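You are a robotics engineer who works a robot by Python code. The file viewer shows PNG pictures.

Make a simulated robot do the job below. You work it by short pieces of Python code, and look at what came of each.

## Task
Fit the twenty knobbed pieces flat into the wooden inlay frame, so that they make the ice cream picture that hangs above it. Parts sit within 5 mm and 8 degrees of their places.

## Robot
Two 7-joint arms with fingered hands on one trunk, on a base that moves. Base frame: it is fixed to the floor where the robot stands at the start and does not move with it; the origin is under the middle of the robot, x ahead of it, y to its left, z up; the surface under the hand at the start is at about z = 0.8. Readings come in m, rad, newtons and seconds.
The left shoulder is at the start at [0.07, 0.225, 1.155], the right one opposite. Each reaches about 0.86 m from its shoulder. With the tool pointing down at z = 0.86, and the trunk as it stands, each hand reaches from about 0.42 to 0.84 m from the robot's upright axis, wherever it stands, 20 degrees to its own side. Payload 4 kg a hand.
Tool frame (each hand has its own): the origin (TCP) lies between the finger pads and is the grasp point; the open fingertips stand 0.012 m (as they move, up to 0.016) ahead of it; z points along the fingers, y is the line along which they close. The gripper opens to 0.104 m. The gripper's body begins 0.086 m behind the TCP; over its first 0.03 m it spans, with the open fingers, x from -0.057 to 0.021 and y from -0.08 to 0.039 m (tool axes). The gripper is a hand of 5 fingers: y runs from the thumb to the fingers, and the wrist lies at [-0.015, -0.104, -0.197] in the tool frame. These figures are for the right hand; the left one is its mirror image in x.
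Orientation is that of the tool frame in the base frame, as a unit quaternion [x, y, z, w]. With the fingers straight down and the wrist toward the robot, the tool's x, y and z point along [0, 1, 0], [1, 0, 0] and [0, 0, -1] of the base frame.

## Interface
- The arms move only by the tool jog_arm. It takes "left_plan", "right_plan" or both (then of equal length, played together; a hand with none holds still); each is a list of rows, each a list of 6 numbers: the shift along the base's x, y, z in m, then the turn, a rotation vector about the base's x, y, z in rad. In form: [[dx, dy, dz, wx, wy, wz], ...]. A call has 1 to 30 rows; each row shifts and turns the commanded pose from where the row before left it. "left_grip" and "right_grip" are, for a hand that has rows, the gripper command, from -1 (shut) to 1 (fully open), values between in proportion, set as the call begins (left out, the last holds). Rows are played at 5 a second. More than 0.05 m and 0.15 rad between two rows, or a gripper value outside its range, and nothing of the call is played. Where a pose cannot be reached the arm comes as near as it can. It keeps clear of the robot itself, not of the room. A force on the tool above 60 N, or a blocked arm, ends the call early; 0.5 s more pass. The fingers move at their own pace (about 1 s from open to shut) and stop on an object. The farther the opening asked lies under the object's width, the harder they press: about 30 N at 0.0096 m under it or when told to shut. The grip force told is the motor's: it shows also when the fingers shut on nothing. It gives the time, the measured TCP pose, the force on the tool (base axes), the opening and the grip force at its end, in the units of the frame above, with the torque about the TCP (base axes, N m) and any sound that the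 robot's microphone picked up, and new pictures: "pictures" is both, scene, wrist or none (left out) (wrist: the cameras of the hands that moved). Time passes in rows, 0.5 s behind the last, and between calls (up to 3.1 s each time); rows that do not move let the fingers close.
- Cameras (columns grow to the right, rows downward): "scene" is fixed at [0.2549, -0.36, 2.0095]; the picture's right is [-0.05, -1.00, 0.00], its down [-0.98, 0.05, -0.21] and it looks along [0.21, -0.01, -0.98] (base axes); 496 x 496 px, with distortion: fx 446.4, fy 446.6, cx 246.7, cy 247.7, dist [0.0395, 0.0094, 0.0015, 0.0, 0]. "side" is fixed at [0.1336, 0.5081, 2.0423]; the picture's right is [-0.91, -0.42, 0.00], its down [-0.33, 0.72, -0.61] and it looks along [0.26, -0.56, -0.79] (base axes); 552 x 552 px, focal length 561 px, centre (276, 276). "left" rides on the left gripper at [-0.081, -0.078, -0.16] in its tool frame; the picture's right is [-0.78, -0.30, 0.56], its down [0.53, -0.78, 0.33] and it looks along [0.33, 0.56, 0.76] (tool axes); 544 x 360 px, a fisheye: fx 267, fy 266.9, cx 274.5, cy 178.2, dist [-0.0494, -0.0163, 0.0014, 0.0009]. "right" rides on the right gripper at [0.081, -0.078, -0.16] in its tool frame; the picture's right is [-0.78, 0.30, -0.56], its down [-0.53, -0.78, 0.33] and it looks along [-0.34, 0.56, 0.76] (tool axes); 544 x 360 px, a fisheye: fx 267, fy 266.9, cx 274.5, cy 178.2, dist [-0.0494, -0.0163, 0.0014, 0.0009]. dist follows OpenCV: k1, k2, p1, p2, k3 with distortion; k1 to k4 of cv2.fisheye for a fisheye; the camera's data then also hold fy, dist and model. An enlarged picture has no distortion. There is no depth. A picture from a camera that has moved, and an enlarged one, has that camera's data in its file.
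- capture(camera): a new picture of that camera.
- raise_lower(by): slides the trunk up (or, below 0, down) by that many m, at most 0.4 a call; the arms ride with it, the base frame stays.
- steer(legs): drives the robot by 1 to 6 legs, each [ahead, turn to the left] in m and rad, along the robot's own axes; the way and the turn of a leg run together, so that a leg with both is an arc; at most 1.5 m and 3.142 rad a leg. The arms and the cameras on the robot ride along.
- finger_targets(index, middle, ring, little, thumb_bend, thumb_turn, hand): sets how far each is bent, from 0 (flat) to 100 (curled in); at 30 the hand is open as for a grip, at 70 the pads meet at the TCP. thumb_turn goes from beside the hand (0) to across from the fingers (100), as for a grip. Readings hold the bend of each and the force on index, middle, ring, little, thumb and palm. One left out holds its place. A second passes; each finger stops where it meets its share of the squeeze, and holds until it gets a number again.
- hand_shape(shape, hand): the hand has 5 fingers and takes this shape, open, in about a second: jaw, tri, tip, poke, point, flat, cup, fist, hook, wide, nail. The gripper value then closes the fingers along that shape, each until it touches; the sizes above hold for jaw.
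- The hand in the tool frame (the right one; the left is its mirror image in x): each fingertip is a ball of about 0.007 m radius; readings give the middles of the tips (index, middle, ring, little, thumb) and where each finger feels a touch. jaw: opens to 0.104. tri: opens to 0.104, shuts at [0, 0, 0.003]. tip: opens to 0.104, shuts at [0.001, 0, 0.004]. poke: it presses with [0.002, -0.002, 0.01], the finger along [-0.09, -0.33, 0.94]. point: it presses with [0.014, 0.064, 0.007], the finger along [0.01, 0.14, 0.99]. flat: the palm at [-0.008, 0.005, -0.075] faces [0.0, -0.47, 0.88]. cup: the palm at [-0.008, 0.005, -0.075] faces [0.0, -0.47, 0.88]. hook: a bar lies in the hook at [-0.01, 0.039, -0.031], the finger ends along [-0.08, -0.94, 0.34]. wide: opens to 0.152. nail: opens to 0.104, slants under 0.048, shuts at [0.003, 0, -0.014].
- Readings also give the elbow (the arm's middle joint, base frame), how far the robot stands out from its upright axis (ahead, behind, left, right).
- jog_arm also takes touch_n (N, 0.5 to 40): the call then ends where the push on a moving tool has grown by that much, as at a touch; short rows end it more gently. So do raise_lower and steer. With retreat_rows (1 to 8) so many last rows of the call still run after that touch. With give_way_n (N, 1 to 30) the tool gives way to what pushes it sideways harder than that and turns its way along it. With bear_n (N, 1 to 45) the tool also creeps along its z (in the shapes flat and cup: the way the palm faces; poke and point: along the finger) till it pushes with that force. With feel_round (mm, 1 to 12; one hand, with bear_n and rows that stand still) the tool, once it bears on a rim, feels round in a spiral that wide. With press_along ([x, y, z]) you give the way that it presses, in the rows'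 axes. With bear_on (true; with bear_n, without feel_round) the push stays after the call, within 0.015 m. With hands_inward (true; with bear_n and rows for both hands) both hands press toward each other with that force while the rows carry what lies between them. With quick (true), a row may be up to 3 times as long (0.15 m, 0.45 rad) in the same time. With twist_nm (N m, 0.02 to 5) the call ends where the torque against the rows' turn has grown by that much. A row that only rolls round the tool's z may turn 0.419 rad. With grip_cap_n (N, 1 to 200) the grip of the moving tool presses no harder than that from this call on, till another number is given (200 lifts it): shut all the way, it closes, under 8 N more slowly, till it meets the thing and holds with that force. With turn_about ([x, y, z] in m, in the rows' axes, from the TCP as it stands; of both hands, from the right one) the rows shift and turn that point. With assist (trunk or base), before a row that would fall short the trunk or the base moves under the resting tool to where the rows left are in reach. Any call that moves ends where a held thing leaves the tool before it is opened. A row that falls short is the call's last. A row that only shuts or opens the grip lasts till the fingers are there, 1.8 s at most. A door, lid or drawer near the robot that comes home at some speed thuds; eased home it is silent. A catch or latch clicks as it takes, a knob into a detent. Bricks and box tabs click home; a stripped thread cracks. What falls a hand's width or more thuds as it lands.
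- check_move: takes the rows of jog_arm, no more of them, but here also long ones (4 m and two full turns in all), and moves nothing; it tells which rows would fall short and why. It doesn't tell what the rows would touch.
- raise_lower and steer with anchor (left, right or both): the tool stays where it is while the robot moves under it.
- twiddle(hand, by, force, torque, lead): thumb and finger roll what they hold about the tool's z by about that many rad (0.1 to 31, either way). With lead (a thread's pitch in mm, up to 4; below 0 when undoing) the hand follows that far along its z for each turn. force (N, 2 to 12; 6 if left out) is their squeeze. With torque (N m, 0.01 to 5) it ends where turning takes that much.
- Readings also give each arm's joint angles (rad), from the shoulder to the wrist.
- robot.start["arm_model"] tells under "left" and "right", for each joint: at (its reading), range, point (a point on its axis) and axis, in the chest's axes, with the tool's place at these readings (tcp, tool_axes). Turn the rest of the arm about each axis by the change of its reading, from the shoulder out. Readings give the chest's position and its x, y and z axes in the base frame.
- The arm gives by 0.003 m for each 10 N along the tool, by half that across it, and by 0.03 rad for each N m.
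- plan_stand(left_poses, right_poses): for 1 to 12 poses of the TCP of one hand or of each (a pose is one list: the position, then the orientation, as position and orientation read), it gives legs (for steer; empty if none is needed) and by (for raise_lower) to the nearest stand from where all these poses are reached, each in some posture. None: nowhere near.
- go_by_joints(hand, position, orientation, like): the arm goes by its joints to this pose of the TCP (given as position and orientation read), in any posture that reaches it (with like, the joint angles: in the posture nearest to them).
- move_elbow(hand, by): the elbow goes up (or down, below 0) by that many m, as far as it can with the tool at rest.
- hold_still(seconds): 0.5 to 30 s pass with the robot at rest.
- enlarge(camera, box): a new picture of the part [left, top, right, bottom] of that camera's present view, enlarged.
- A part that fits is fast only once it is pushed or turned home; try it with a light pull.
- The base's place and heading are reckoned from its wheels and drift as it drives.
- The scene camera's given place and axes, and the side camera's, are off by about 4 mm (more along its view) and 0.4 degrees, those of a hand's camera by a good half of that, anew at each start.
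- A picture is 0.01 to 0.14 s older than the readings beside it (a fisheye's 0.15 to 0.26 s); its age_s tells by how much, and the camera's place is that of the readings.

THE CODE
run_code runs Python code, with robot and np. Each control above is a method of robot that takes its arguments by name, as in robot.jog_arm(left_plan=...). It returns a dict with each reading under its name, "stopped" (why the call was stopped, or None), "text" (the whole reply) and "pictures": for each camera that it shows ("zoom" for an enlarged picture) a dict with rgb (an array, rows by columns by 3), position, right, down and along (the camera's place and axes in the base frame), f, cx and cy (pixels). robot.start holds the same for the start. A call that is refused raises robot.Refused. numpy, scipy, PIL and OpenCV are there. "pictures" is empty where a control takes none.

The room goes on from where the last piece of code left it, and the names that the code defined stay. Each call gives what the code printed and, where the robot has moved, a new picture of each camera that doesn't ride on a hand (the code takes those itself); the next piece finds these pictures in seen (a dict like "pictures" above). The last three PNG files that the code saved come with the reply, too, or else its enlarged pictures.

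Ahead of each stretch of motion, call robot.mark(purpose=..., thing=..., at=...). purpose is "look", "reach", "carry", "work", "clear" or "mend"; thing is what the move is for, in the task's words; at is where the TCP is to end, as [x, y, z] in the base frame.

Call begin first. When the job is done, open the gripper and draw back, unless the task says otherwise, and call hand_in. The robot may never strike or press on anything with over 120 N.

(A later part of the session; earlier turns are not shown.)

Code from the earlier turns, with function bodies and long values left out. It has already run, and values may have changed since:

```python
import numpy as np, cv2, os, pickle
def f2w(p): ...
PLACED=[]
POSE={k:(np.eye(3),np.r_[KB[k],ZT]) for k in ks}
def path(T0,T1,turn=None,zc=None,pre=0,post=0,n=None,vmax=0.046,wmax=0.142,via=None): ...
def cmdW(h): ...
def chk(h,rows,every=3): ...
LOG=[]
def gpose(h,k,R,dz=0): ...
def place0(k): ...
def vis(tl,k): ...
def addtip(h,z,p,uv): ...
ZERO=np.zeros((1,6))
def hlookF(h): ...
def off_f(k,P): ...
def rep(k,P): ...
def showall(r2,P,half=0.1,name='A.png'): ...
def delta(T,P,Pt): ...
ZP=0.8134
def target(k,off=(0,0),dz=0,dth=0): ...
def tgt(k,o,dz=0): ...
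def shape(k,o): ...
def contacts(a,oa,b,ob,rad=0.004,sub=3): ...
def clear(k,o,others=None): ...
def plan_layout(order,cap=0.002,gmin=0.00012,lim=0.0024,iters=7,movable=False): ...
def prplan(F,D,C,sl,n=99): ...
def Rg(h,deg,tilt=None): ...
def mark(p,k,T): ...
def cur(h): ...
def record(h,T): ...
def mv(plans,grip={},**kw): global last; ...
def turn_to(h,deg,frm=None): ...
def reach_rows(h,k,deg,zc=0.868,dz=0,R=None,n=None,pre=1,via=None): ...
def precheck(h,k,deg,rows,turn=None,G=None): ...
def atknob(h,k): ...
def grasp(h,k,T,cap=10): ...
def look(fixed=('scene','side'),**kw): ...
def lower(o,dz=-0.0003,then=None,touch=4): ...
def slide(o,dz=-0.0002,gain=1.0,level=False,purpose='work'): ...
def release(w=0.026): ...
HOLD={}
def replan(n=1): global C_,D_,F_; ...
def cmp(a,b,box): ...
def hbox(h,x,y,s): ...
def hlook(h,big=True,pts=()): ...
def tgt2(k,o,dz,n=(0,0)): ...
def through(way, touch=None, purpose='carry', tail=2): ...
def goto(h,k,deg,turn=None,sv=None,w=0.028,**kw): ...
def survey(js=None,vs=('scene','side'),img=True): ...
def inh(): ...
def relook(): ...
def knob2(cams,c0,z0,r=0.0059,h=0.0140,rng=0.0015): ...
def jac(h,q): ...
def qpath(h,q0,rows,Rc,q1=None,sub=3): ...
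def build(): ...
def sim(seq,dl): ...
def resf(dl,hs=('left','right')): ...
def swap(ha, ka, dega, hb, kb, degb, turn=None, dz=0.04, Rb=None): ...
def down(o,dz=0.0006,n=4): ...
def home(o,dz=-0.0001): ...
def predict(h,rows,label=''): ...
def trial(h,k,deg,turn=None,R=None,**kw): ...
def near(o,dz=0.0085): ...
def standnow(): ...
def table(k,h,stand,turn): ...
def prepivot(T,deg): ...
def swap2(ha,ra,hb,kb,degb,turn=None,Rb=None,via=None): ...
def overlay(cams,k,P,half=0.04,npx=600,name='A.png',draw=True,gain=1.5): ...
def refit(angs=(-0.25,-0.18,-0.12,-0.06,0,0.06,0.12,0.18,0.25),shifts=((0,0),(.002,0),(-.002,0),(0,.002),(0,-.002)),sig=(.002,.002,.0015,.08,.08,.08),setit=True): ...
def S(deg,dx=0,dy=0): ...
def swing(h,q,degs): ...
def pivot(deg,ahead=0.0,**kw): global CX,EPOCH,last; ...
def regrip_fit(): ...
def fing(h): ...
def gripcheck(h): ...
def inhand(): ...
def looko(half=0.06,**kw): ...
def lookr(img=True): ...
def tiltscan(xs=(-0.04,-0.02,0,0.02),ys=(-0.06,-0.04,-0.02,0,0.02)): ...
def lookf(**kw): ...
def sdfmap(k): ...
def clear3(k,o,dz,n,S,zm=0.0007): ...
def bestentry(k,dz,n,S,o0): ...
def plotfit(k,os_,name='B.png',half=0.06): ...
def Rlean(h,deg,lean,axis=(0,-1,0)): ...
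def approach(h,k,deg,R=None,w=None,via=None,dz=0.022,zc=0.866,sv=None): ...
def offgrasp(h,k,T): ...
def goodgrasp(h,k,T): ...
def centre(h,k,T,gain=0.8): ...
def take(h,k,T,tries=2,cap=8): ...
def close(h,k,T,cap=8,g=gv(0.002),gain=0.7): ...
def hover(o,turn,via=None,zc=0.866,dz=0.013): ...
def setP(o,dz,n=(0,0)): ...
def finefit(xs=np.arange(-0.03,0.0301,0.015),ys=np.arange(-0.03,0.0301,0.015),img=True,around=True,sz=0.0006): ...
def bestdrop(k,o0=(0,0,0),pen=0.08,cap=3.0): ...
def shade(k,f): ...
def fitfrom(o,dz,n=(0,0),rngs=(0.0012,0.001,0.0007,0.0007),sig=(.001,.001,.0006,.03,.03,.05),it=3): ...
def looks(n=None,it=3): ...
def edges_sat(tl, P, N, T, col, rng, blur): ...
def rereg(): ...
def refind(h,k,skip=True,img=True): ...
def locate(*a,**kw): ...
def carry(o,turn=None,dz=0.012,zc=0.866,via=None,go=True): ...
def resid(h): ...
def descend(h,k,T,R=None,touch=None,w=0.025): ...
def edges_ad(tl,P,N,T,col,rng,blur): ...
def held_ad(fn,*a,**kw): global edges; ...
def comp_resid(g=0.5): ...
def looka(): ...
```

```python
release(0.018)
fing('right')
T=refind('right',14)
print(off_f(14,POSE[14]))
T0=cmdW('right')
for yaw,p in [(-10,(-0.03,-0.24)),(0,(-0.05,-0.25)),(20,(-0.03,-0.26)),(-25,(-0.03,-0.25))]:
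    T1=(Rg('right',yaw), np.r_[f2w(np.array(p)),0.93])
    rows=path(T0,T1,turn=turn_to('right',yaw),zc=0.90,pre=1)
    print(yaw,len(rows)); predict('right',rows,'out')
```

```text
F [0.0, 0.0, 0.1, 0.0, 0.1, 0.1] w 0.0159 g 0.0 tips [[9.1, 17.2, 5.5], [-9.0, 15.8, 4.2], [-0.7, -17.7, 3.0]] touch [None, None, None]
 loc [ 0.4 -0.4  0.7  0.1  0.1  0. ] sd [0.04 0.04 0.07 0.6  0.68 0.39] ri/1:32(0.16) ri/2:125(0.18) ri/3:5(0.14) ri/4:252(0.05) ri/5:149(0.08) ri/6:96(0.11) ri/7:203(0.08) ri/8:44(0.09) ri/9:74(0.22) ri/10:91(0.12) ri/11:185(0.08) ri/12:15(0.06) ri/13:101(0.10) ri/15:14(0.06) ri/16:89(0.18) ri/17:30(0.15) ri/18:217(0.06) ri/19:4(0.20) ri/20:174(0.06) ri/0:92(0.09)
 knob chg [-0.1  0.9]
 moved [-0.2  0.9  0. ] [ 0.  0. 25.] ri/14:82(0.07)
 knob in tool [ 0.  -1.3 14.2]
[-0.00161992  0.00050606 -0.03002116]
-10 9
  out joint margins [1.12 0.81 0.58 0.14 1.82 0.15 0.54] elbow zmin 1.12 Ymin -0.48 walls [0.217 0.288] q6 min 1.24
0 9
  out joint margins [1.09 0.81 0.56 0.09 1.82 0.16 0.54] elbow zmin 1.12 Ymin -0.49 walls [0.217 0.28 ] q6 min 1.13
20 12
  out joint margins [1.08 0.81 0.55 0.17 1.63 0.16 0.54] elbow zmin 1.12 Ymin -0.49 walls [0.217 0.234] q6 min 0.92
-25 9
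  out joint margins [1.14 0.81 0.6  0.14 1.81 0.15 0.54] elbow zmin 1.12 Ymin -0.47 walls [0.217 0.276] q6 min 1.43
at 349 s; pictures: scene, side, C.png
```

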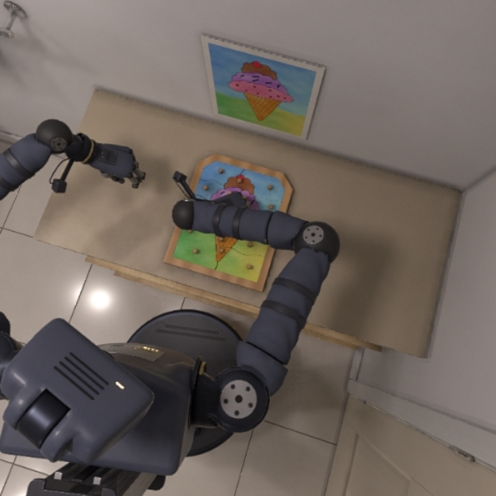

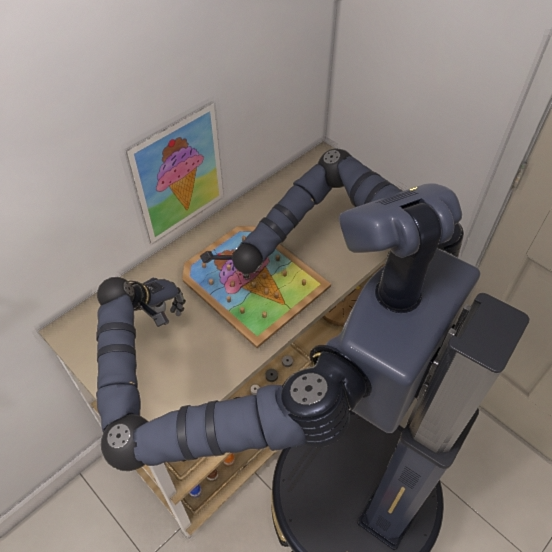

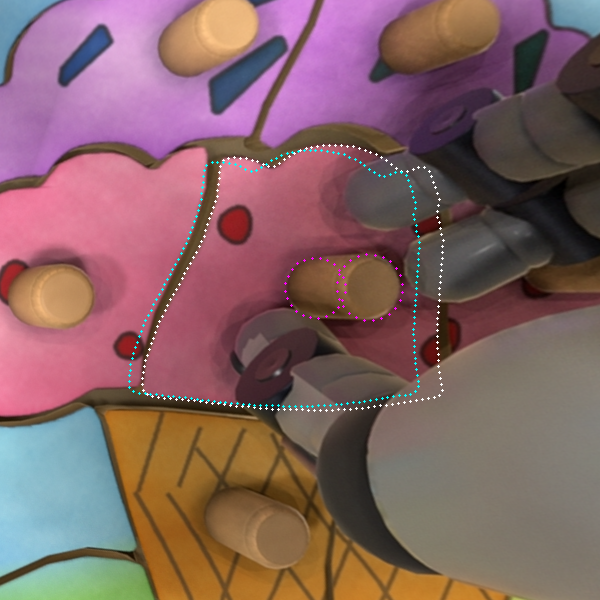

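```python
T0=cmdW('right')
for yaw,p,z in [(0,(0.03,-0.27),0.91),(20,(0.03,-0.27),0.91),(40,(0.03,-0.26),0.91),(20,(0.05,-0.27),0.91),(30,(0.02,-0.28),0.92)]:
    T1=(Rg('right',yaw), np.r_[f2w(np.array(p)),z])
    rows=path(T0,T1,turn=turn_to('right',yaw),zc=0.89,pre=1)
    print(yaw,p,len(rows)); predict('right',rows,'out')
```

```text
0 (0.03, -0.27) 9
  out joint margins [1.13 0.81 0.54 0.31 1.84 0.18 0.54] elbow zmin 1.12 Ymin -0.48 walls [0.196 0.26 ] q6 min 0.96
20 (0.03, -0.27) 12
  out joint margins [1.09 0.81 0.51 0.31 1.59 0.17 0.54] elbow zmin 1.12 Ymin -0.48 walls [0.184 0.224] q6 min 0.79
40 (0.03, -0.26) 14
  out joint margins [1.06 0.81 0.48 0.31 1.18 0.17 0.54] elbow zmin 1.12 Ymin -0.48 walls [0.177 0.205] q6 min 0.73
20 (0.05, -0.27) 12
  out joint margins [1.1  0.81 0.52 0.34 1.55 0.17 0.54] elbow zmin 1.12 Ymin -0.48 walls [0.164 0.224] q6 min 0.77
30 (0.02, -0.28) 13
  out joint margins [1.06 0.81 0.51 0.28 1.35 0.17 0.54] elbow zmin 1.12 Ymin -0.48 walls [0.19  0.199] q6 min 0.80
at 349 s; pictures: none, as the robot has not moved
```

```python
T1=(Rg('right',0), np.r_[f2w(np.array((0.03,-0.27))),0.915])
rows=path(T0,T1,turn=turn_to('right',0),zc=0.895,pre=1)
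print(np.round(rows,3)); c=chk('right',rows); print(c)
if 'every row is in reach' in str(c):
    robot.mark(purpose='clear',thing='pink middle piece',at=[float(x) for x in T1[1]])
    mv({'right':rows[:2]})
    if not LOG[-1]['stopped']:
        rr=np.vstack([rows[2:],ZERO])
        mv({'right':rr,'left':np.zeros_like(rr)},{'right':0.6,'left':0.6})
print(LOG[-1]['stopped'])
```

```text
[[ 0.     0.     0.03   0.     0.     0.   ]
 [-0.004 -0.013  0.036  0.002  0.001  0.041]
 [-0.011 -0.033  0.002  0.004  0.004  0.107]
 [-0.013 -0.041  0.003  0.004  0.005  0.133]
 [-0.013 -0.041  0.004  0.004  0.006  0.133]
 [-0.013 -0.041  0.004  0.003  0.006  0.133]
 [-0.013 -0.041  0.004  0.002  0.006  0.133]
 [-0.011 -0.033  0.003  0.001  0.005  0.107]
 [-0.004 -0.013  0.001  0.     0.002  0.041]]
every row is in reach
 r t350.1 f[ 0.0192 -0.0164] z0.8956 yaw-45.4 | vs cmd [ 0.  -1.8  1.5] [-1. -4. -6.] | F[0.6, 0.3, -1.0] w0.0161 g0.1 | q[ 1.64  0.49 -1.87  1.93  1.06 -1.81  2.4 ] elb[-0.09 -0.25  1.17]
 r t352.0 f[ 0.0293 -0.268 ] z0.9175 yaw0.1 | vs cmd [-0.   2.5  2.1] [ 3. -4.  3.] | F[0.5, -0.1, -0.5] w0.0829 g0.1 | q[ 1.83  1.52 -1.99  2.1   0.98 -0.98  0.94] elb[-0.32 -0.48  1.16]
 l t352.0 f[-0.0089  0.2695] z0.9190 yaw-80.0 | vs cmd [ 0.7 -1.  -0.8] [-2.  1.  1.] | F[0.3, -0.2, -0.8] w0.0852 g0.1 | q[ 1.28  0.78 -1.27  1.59  1.85 -1.2  -0.86] elb[-0.28  0.53  1.09]
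None
at 352 s; pictures: scene, side
```

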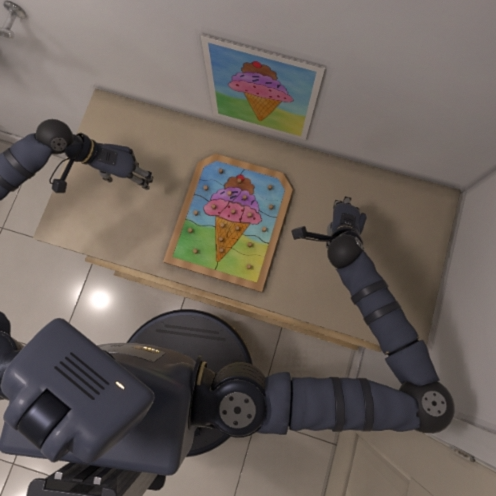

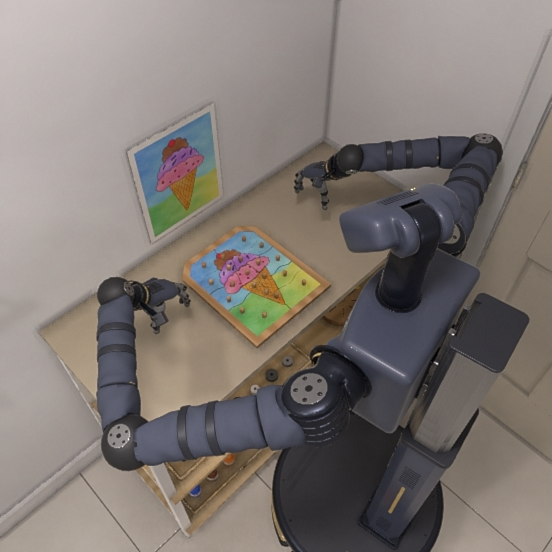

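```python
survey()
print(len(PLACED))
for k in sorted(PLACED):
    o=off_f(k,POSE[k]); print(k, 'off %.1f mm'%(np.hypot(o[0],o[1])*1e3), '%.1f deg'%np.degrees(o[2]), 'z %.2f'%((POSE[k][1][2]-ZP)*1e3), 'tilt', np.round(POSE[k][0][:2,2]*1e3))
from PIL import Image
a=robot.enlarge(camera='side',box=[175,215,340,355])['pictures']['zoom']['rgb']
b=robot.enlarge(camera='scene',box=[190,25,335,150])['pictures']['zoom']['rgb']
c=robot.enlarge(camera='scene',box=[155,148,305,298])['pictures']['zoom']['rgb']
ims=[Image.fromarray(np.uint8(x)) for x in (b,c,a)]
ims=[im.resize((int(im.width*650/im.height),650)) for im in ims]
W=sum(i.width for i in ims); o=Image.new('RGB',(W,650)); x=0
for im in ims: o.paste(im,(x,0)); x+=im.width
o.save('F.png')
```

```text
frame chg [-0.   -0.01  0.01] sc/0:412(0.08) si/0:569(0.04)
  piece 14 off X-1.47 Y0.36 th-27.7mrad z-1.18 tilt(3,-2) chg [ 0.1 -0.2  2.4] sd [0.05 0.05 0.14 3.86] 
  offs {18: [0.5, -0.5, -4.2], 16: [1.3, -0.7, -4.3], 19: [-0.3, 0.5, -1.9], 4: [0.8, 0.1, 1.1], 6: [-1.4, 0.4, -0.2], 3: [-0.4, -0.7, -5.5], 11: [0.9, 0.5, 6.9], 15: [0.5, -0.7, 1.7], 1: [-0.8, -0.6, -4.9], 7: [-0.6, 0.3, -4.2], 17: [-1.2, -0.2, -27.1], 2: [1.5, -0.5, -20.2], 10: [-1.8, 0.9, -18.7], 9: [-2.8, 0.1, -24.6], 8: [-2.4, 0.1, 0.6], 13: [1.7, -0.8, 1.1], 12: [0.6, -0.5, -14.6], 20: [2.0, -0.1, -0.2], 5: [0.6, 0.6, 21.6], 14: [-1.5, 0.4, -27.7]}
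20
1 off 1.0 mm -0.3 deg z 0.00 tilt [ 0. -0.]
2 off 1.6 mm -1.2 deg z 0.00 tilt [0. 0.]
3 off 0.9 mm -0.3 deg z 0.00 tilt [0. 0.]
4 off 0.8 mm 0.1 deg z 0.00 tilt [ 0. -0.]
5 off 0.9 mm 1.2 deg z 0.00 tilt [ 0. -0.]
6 off 1.5 mm -0.0 deg z 0.00 tilt [0. 0.]
7 off 0.7 mm -0.2 deg z 0.00 tilt [ 0. -0.]
8 off 2.4 mm 0.0 deg z 0.00 tilt [0. 0.]
9 off 2.8 mm -1.4 deg z 0.00 tilt [ 0. -0.]
10 off 2.1 mm -1.1 deg z 0.00 tilt [ 0. -0.]
11 off 1.1 mm 0.4 deg z 0.00 tilt [ 0. -0.]
12 off 0.8 mm -0.8 deg z 0.00 tilt [ 0. -0.]
13 off 1.8 mm 0.1 deg z 0.00 tilt [ 0. -0.]
14 off 1.5 mm -1.6 deg z 0.00 tilt [ 0. -0.]
15 off 0.8 mm 0.1 deg z 0.00 tilt [0. 0.]
16 off 1.5 mm -0.2 deg z 0.00 tilt [0. 0.]
17 off 1.2 mm -1.6 deg z 0.00 tilt [0. 0.]
18 off 0.7 mm -0.2 deg z 0.00 tilt [0. 0.]
19 off 0.6 mm -0.1 deg z 0.00 tilt [ 0. -0.]
20 off 2.0 mm -0.0 deg z 0.00 tilt [ 0. -0.]
at 352 s; pictures: B.png, F.png
```

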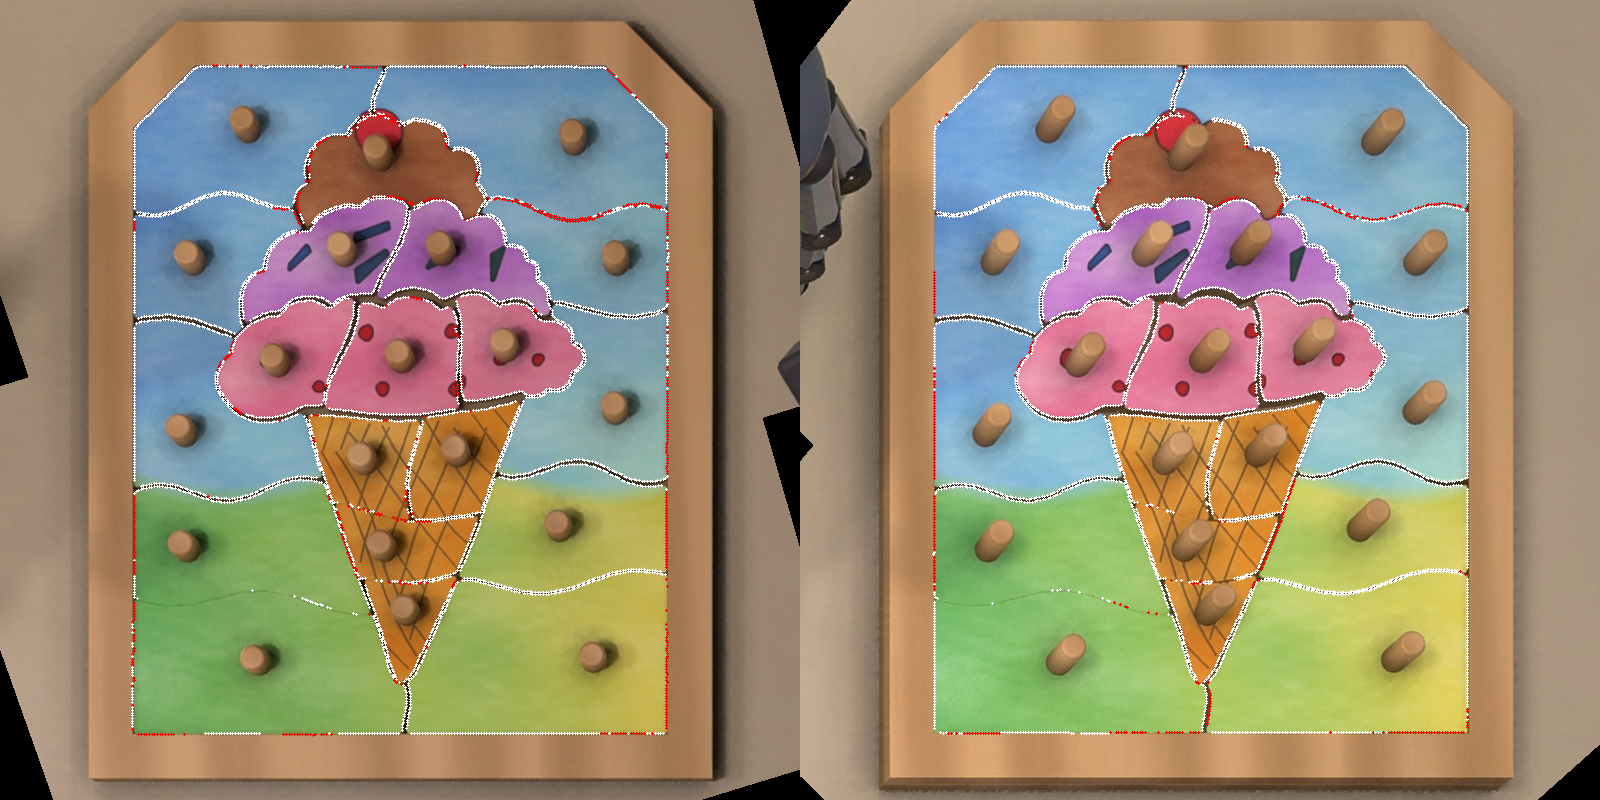

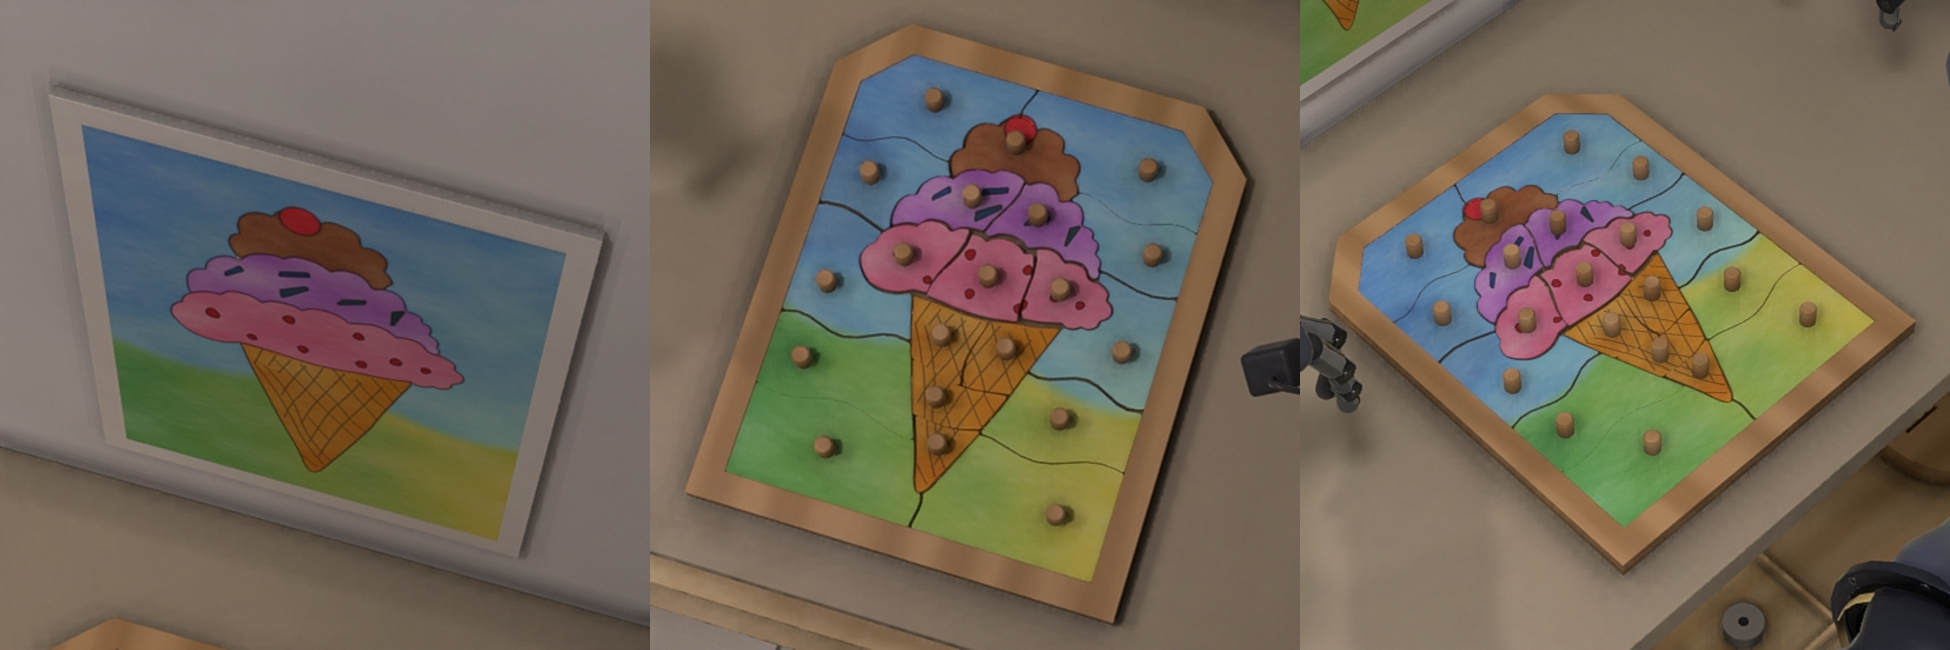

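```python
survey(js=sorted(PLACED),img=False)
r=LOG[-1]; print(r['stopped'], r['left_gripper_width'], r['right_gripper_width'], r['left_position'], r['right_position'])
```

```text
frame chg [0. 0. 0.] sc/0:411(0.09) si/0:570(0.04)
  piece 14 off X-1.49 Y0.36 th-27.4mrad z-1.16 tilt(3,-2) chg [-0.   0.   0.2] sd [0.05 0.05 0.14 3.87] 
  offs {18: [0.6, -0.5, -4.0], 16: [1.2, -0.7, -4.3], 19: [-0.3, 0.5, -2.8], 4: [0.8, 0.1, 1.1], 6: [-1.4, 0.4, -0.3], 3: [-0.4, -0.8, -6.0], 11: [1.0, 0.5, 6.8], 15: [0.5, -0.7, 1.7], 1: [-0.8, -0.6, -5.2], 7: [-0.6, 0.3, -4.1], 17: [-1.2, -0.2, -27.0], 2: [1.5, -0.6, -20.1], 10: [-1.9, 1.0, -18.6], 9: [-2.7, 0.1, -24.1], 8: [-2.4, 0.1, 0.5], 13: [1.6, -0.8, 1.5], 12: [0.6, -0.5, -14.4], 20: [2.0, -0.2, -0.1], 5: [0.6, 0.6, 21.6], 14: [-1.5, 0.4, -27.4]}
None 0.0852 0.0829 [0.6863, -0.0633, 0.9191] [0.5382, -0.5814, 0.9176]
at 352 s; pictures: 2151_zoom.png, 2152_zoom.png, 2153_zoom.png
```

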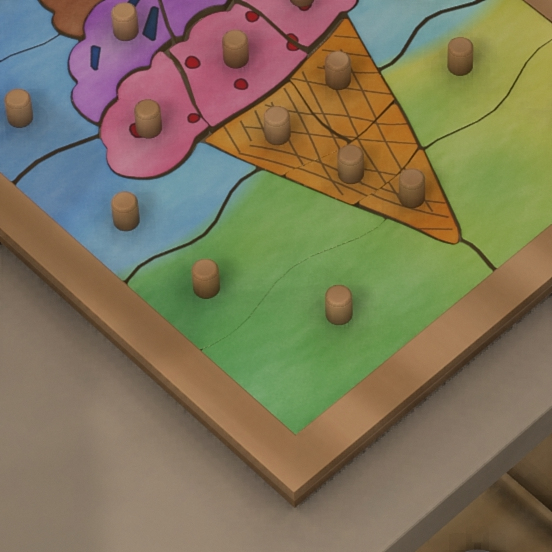

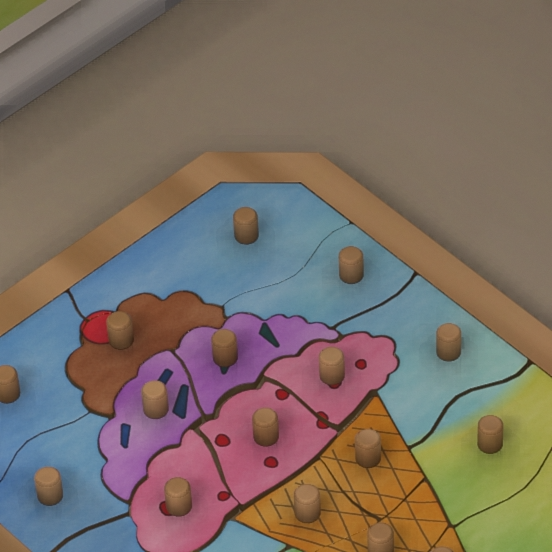

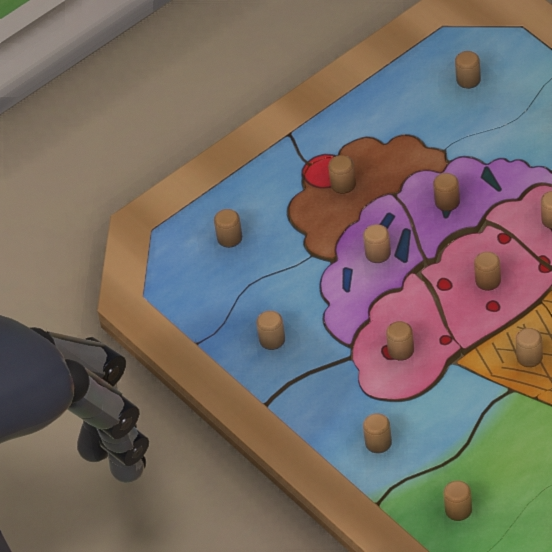

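```python
import io, contextlib
keep=list(PLACED)
for k in sorted(keep):
    PLACED[:]=[j for j in keep if j!=k]+[k]
    buf=io.StringIO()
    with contextlib.redirect_stdout(buf):
        survey(js=[k],img=False)
    print([l.strip()[:75] for l in buf.getvalue().splitlines() if 'piece' in l])
PLACED[:]=keep
```

```text
['piece 1 off X-0.81 Y-0.55 th-5.2mrad z-0.64 tilt(-2,-4) chg [ 0.  0. -0.] s']
['piece 2 off X1.50 Y-0.53 th-19.8mrad z-1.11 tilt(4,-3) chg [-0.   0.   0.4]']
['piece 3 off X-0.42 Y-0.72 th-5.3mrad z-1.21 tilt(9,-5) chg [0.  0.  0.6] sd']
['piece 4 off X0.75 Y0.11 th1.0mrad z-1.20 tilt(6,0) chg [-0.   0.  -0.1] sd ']
['piece 5 off X0.62 Y0.63 th21.8mrad z-1.07 tilt(0,-0) chg [ 0.  -0.   0.2] s']
['piece 6 off X-1.40 Y0.45 th-0.2mrad z-0.91 tilt(-2,-4) chg [-0.   0.   0.1]']
['piece 7 off X-0.58 Y0.33 th-4.1mrad z-1.22 tilt(-6,5) chg [ 0.  0. -0.] sd ']
['piece 8 off X-2.40 Y0.11 th0.5mrad z-1.27 tilt(1,-3) chg [ 0. -0.  0.] sd [']
['piece 9 off X-2.74 Y0.13 th-24.2mrad z-1.00 tilt(1,-1) chg [ 0.  0. -0.] sd']
['piece 10 off X-1.87 Y0.94 th-18.2mrad z-0.81 tilt(-1,-3) chg [-0.  -0.   0.']
['piece 11 off X0.96 Y0.46 th6.8mrad z-1.31 tilt(1,1) chg [ 0. -0. -0.] sd [0']
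['piece 12 off X0.62 Y-0.52 th-14.3mrad z-1.06 tilt(2,-1) chg [0. 0. 0.] sd [']
['piece 13 off X1.63 Y-0.74 th1.7mrad z-1.16 tilt(1,-2) chg [-0.   0.   0.2] ']
['piece 14 off X-1.48 Y0.37 th-27.3mrad z-1.16 tilt(4,-2) chg [0.  0.  0.1] s']
['piece 15 off X0.46 Y-0.70 th1.7mrad z-1.17 tilt(-5,-4) chg [ 0. -0.  0.] sd']
['piece 16 off X1.26 Y-0.74 th-4.2mrad z-1.27 tilt(0,-5) chg [ 0.  -0.   0.1]']
['piece 17 off X-1.23 Y-0.16 th-27.2mrad z-1.11 tilt(-1,-0) chg [-0.  -0.  -0']
['piece 18 off X0.55 Y-0.51 th-4.0mrad z-1.15 tilt(3,-1) chg [-0. -0. -0.] sd']
['piece 19 off X-0.35 Y0.49 th-1.7mrad z-0.50 tilt(5,-13) chg [-0.   0.   1.1']
['piece 20 off X2.01 Y-0.15 th-0.1mrad z-1.20 tilt(0,2) chg [ 0. -0.  0.] sd ']
at 352 s; pictures: 2311_zoom.png, 2312_zoom.png, 2313_zoom.png
```

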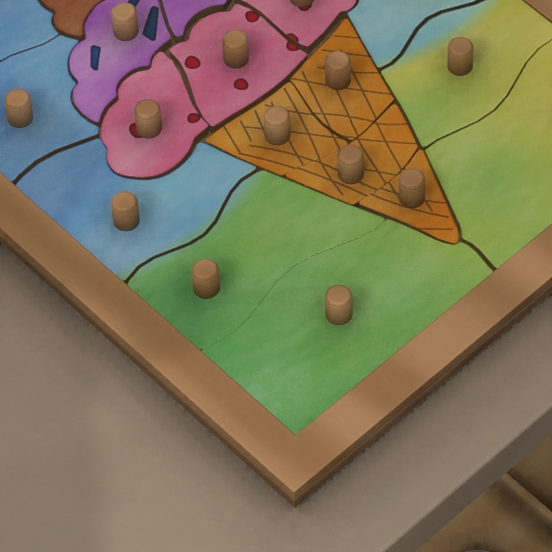

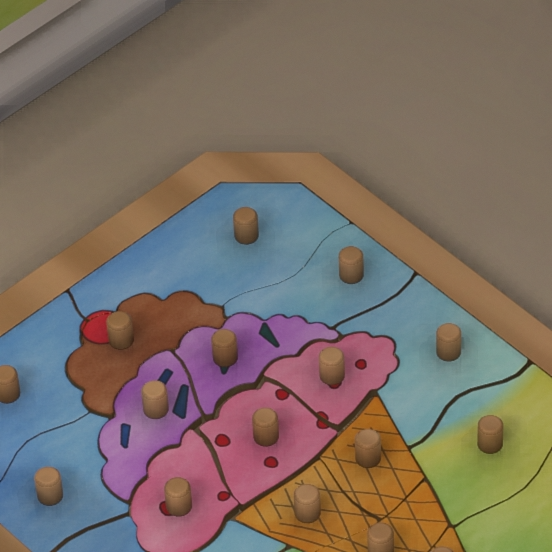

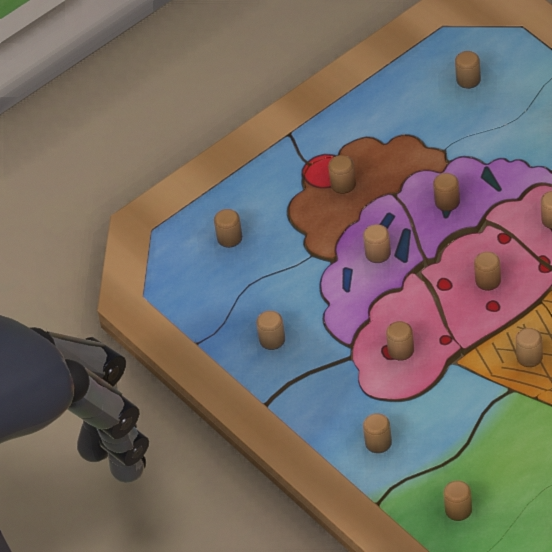

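Request:
hand_in()

```text
Handed in.
```

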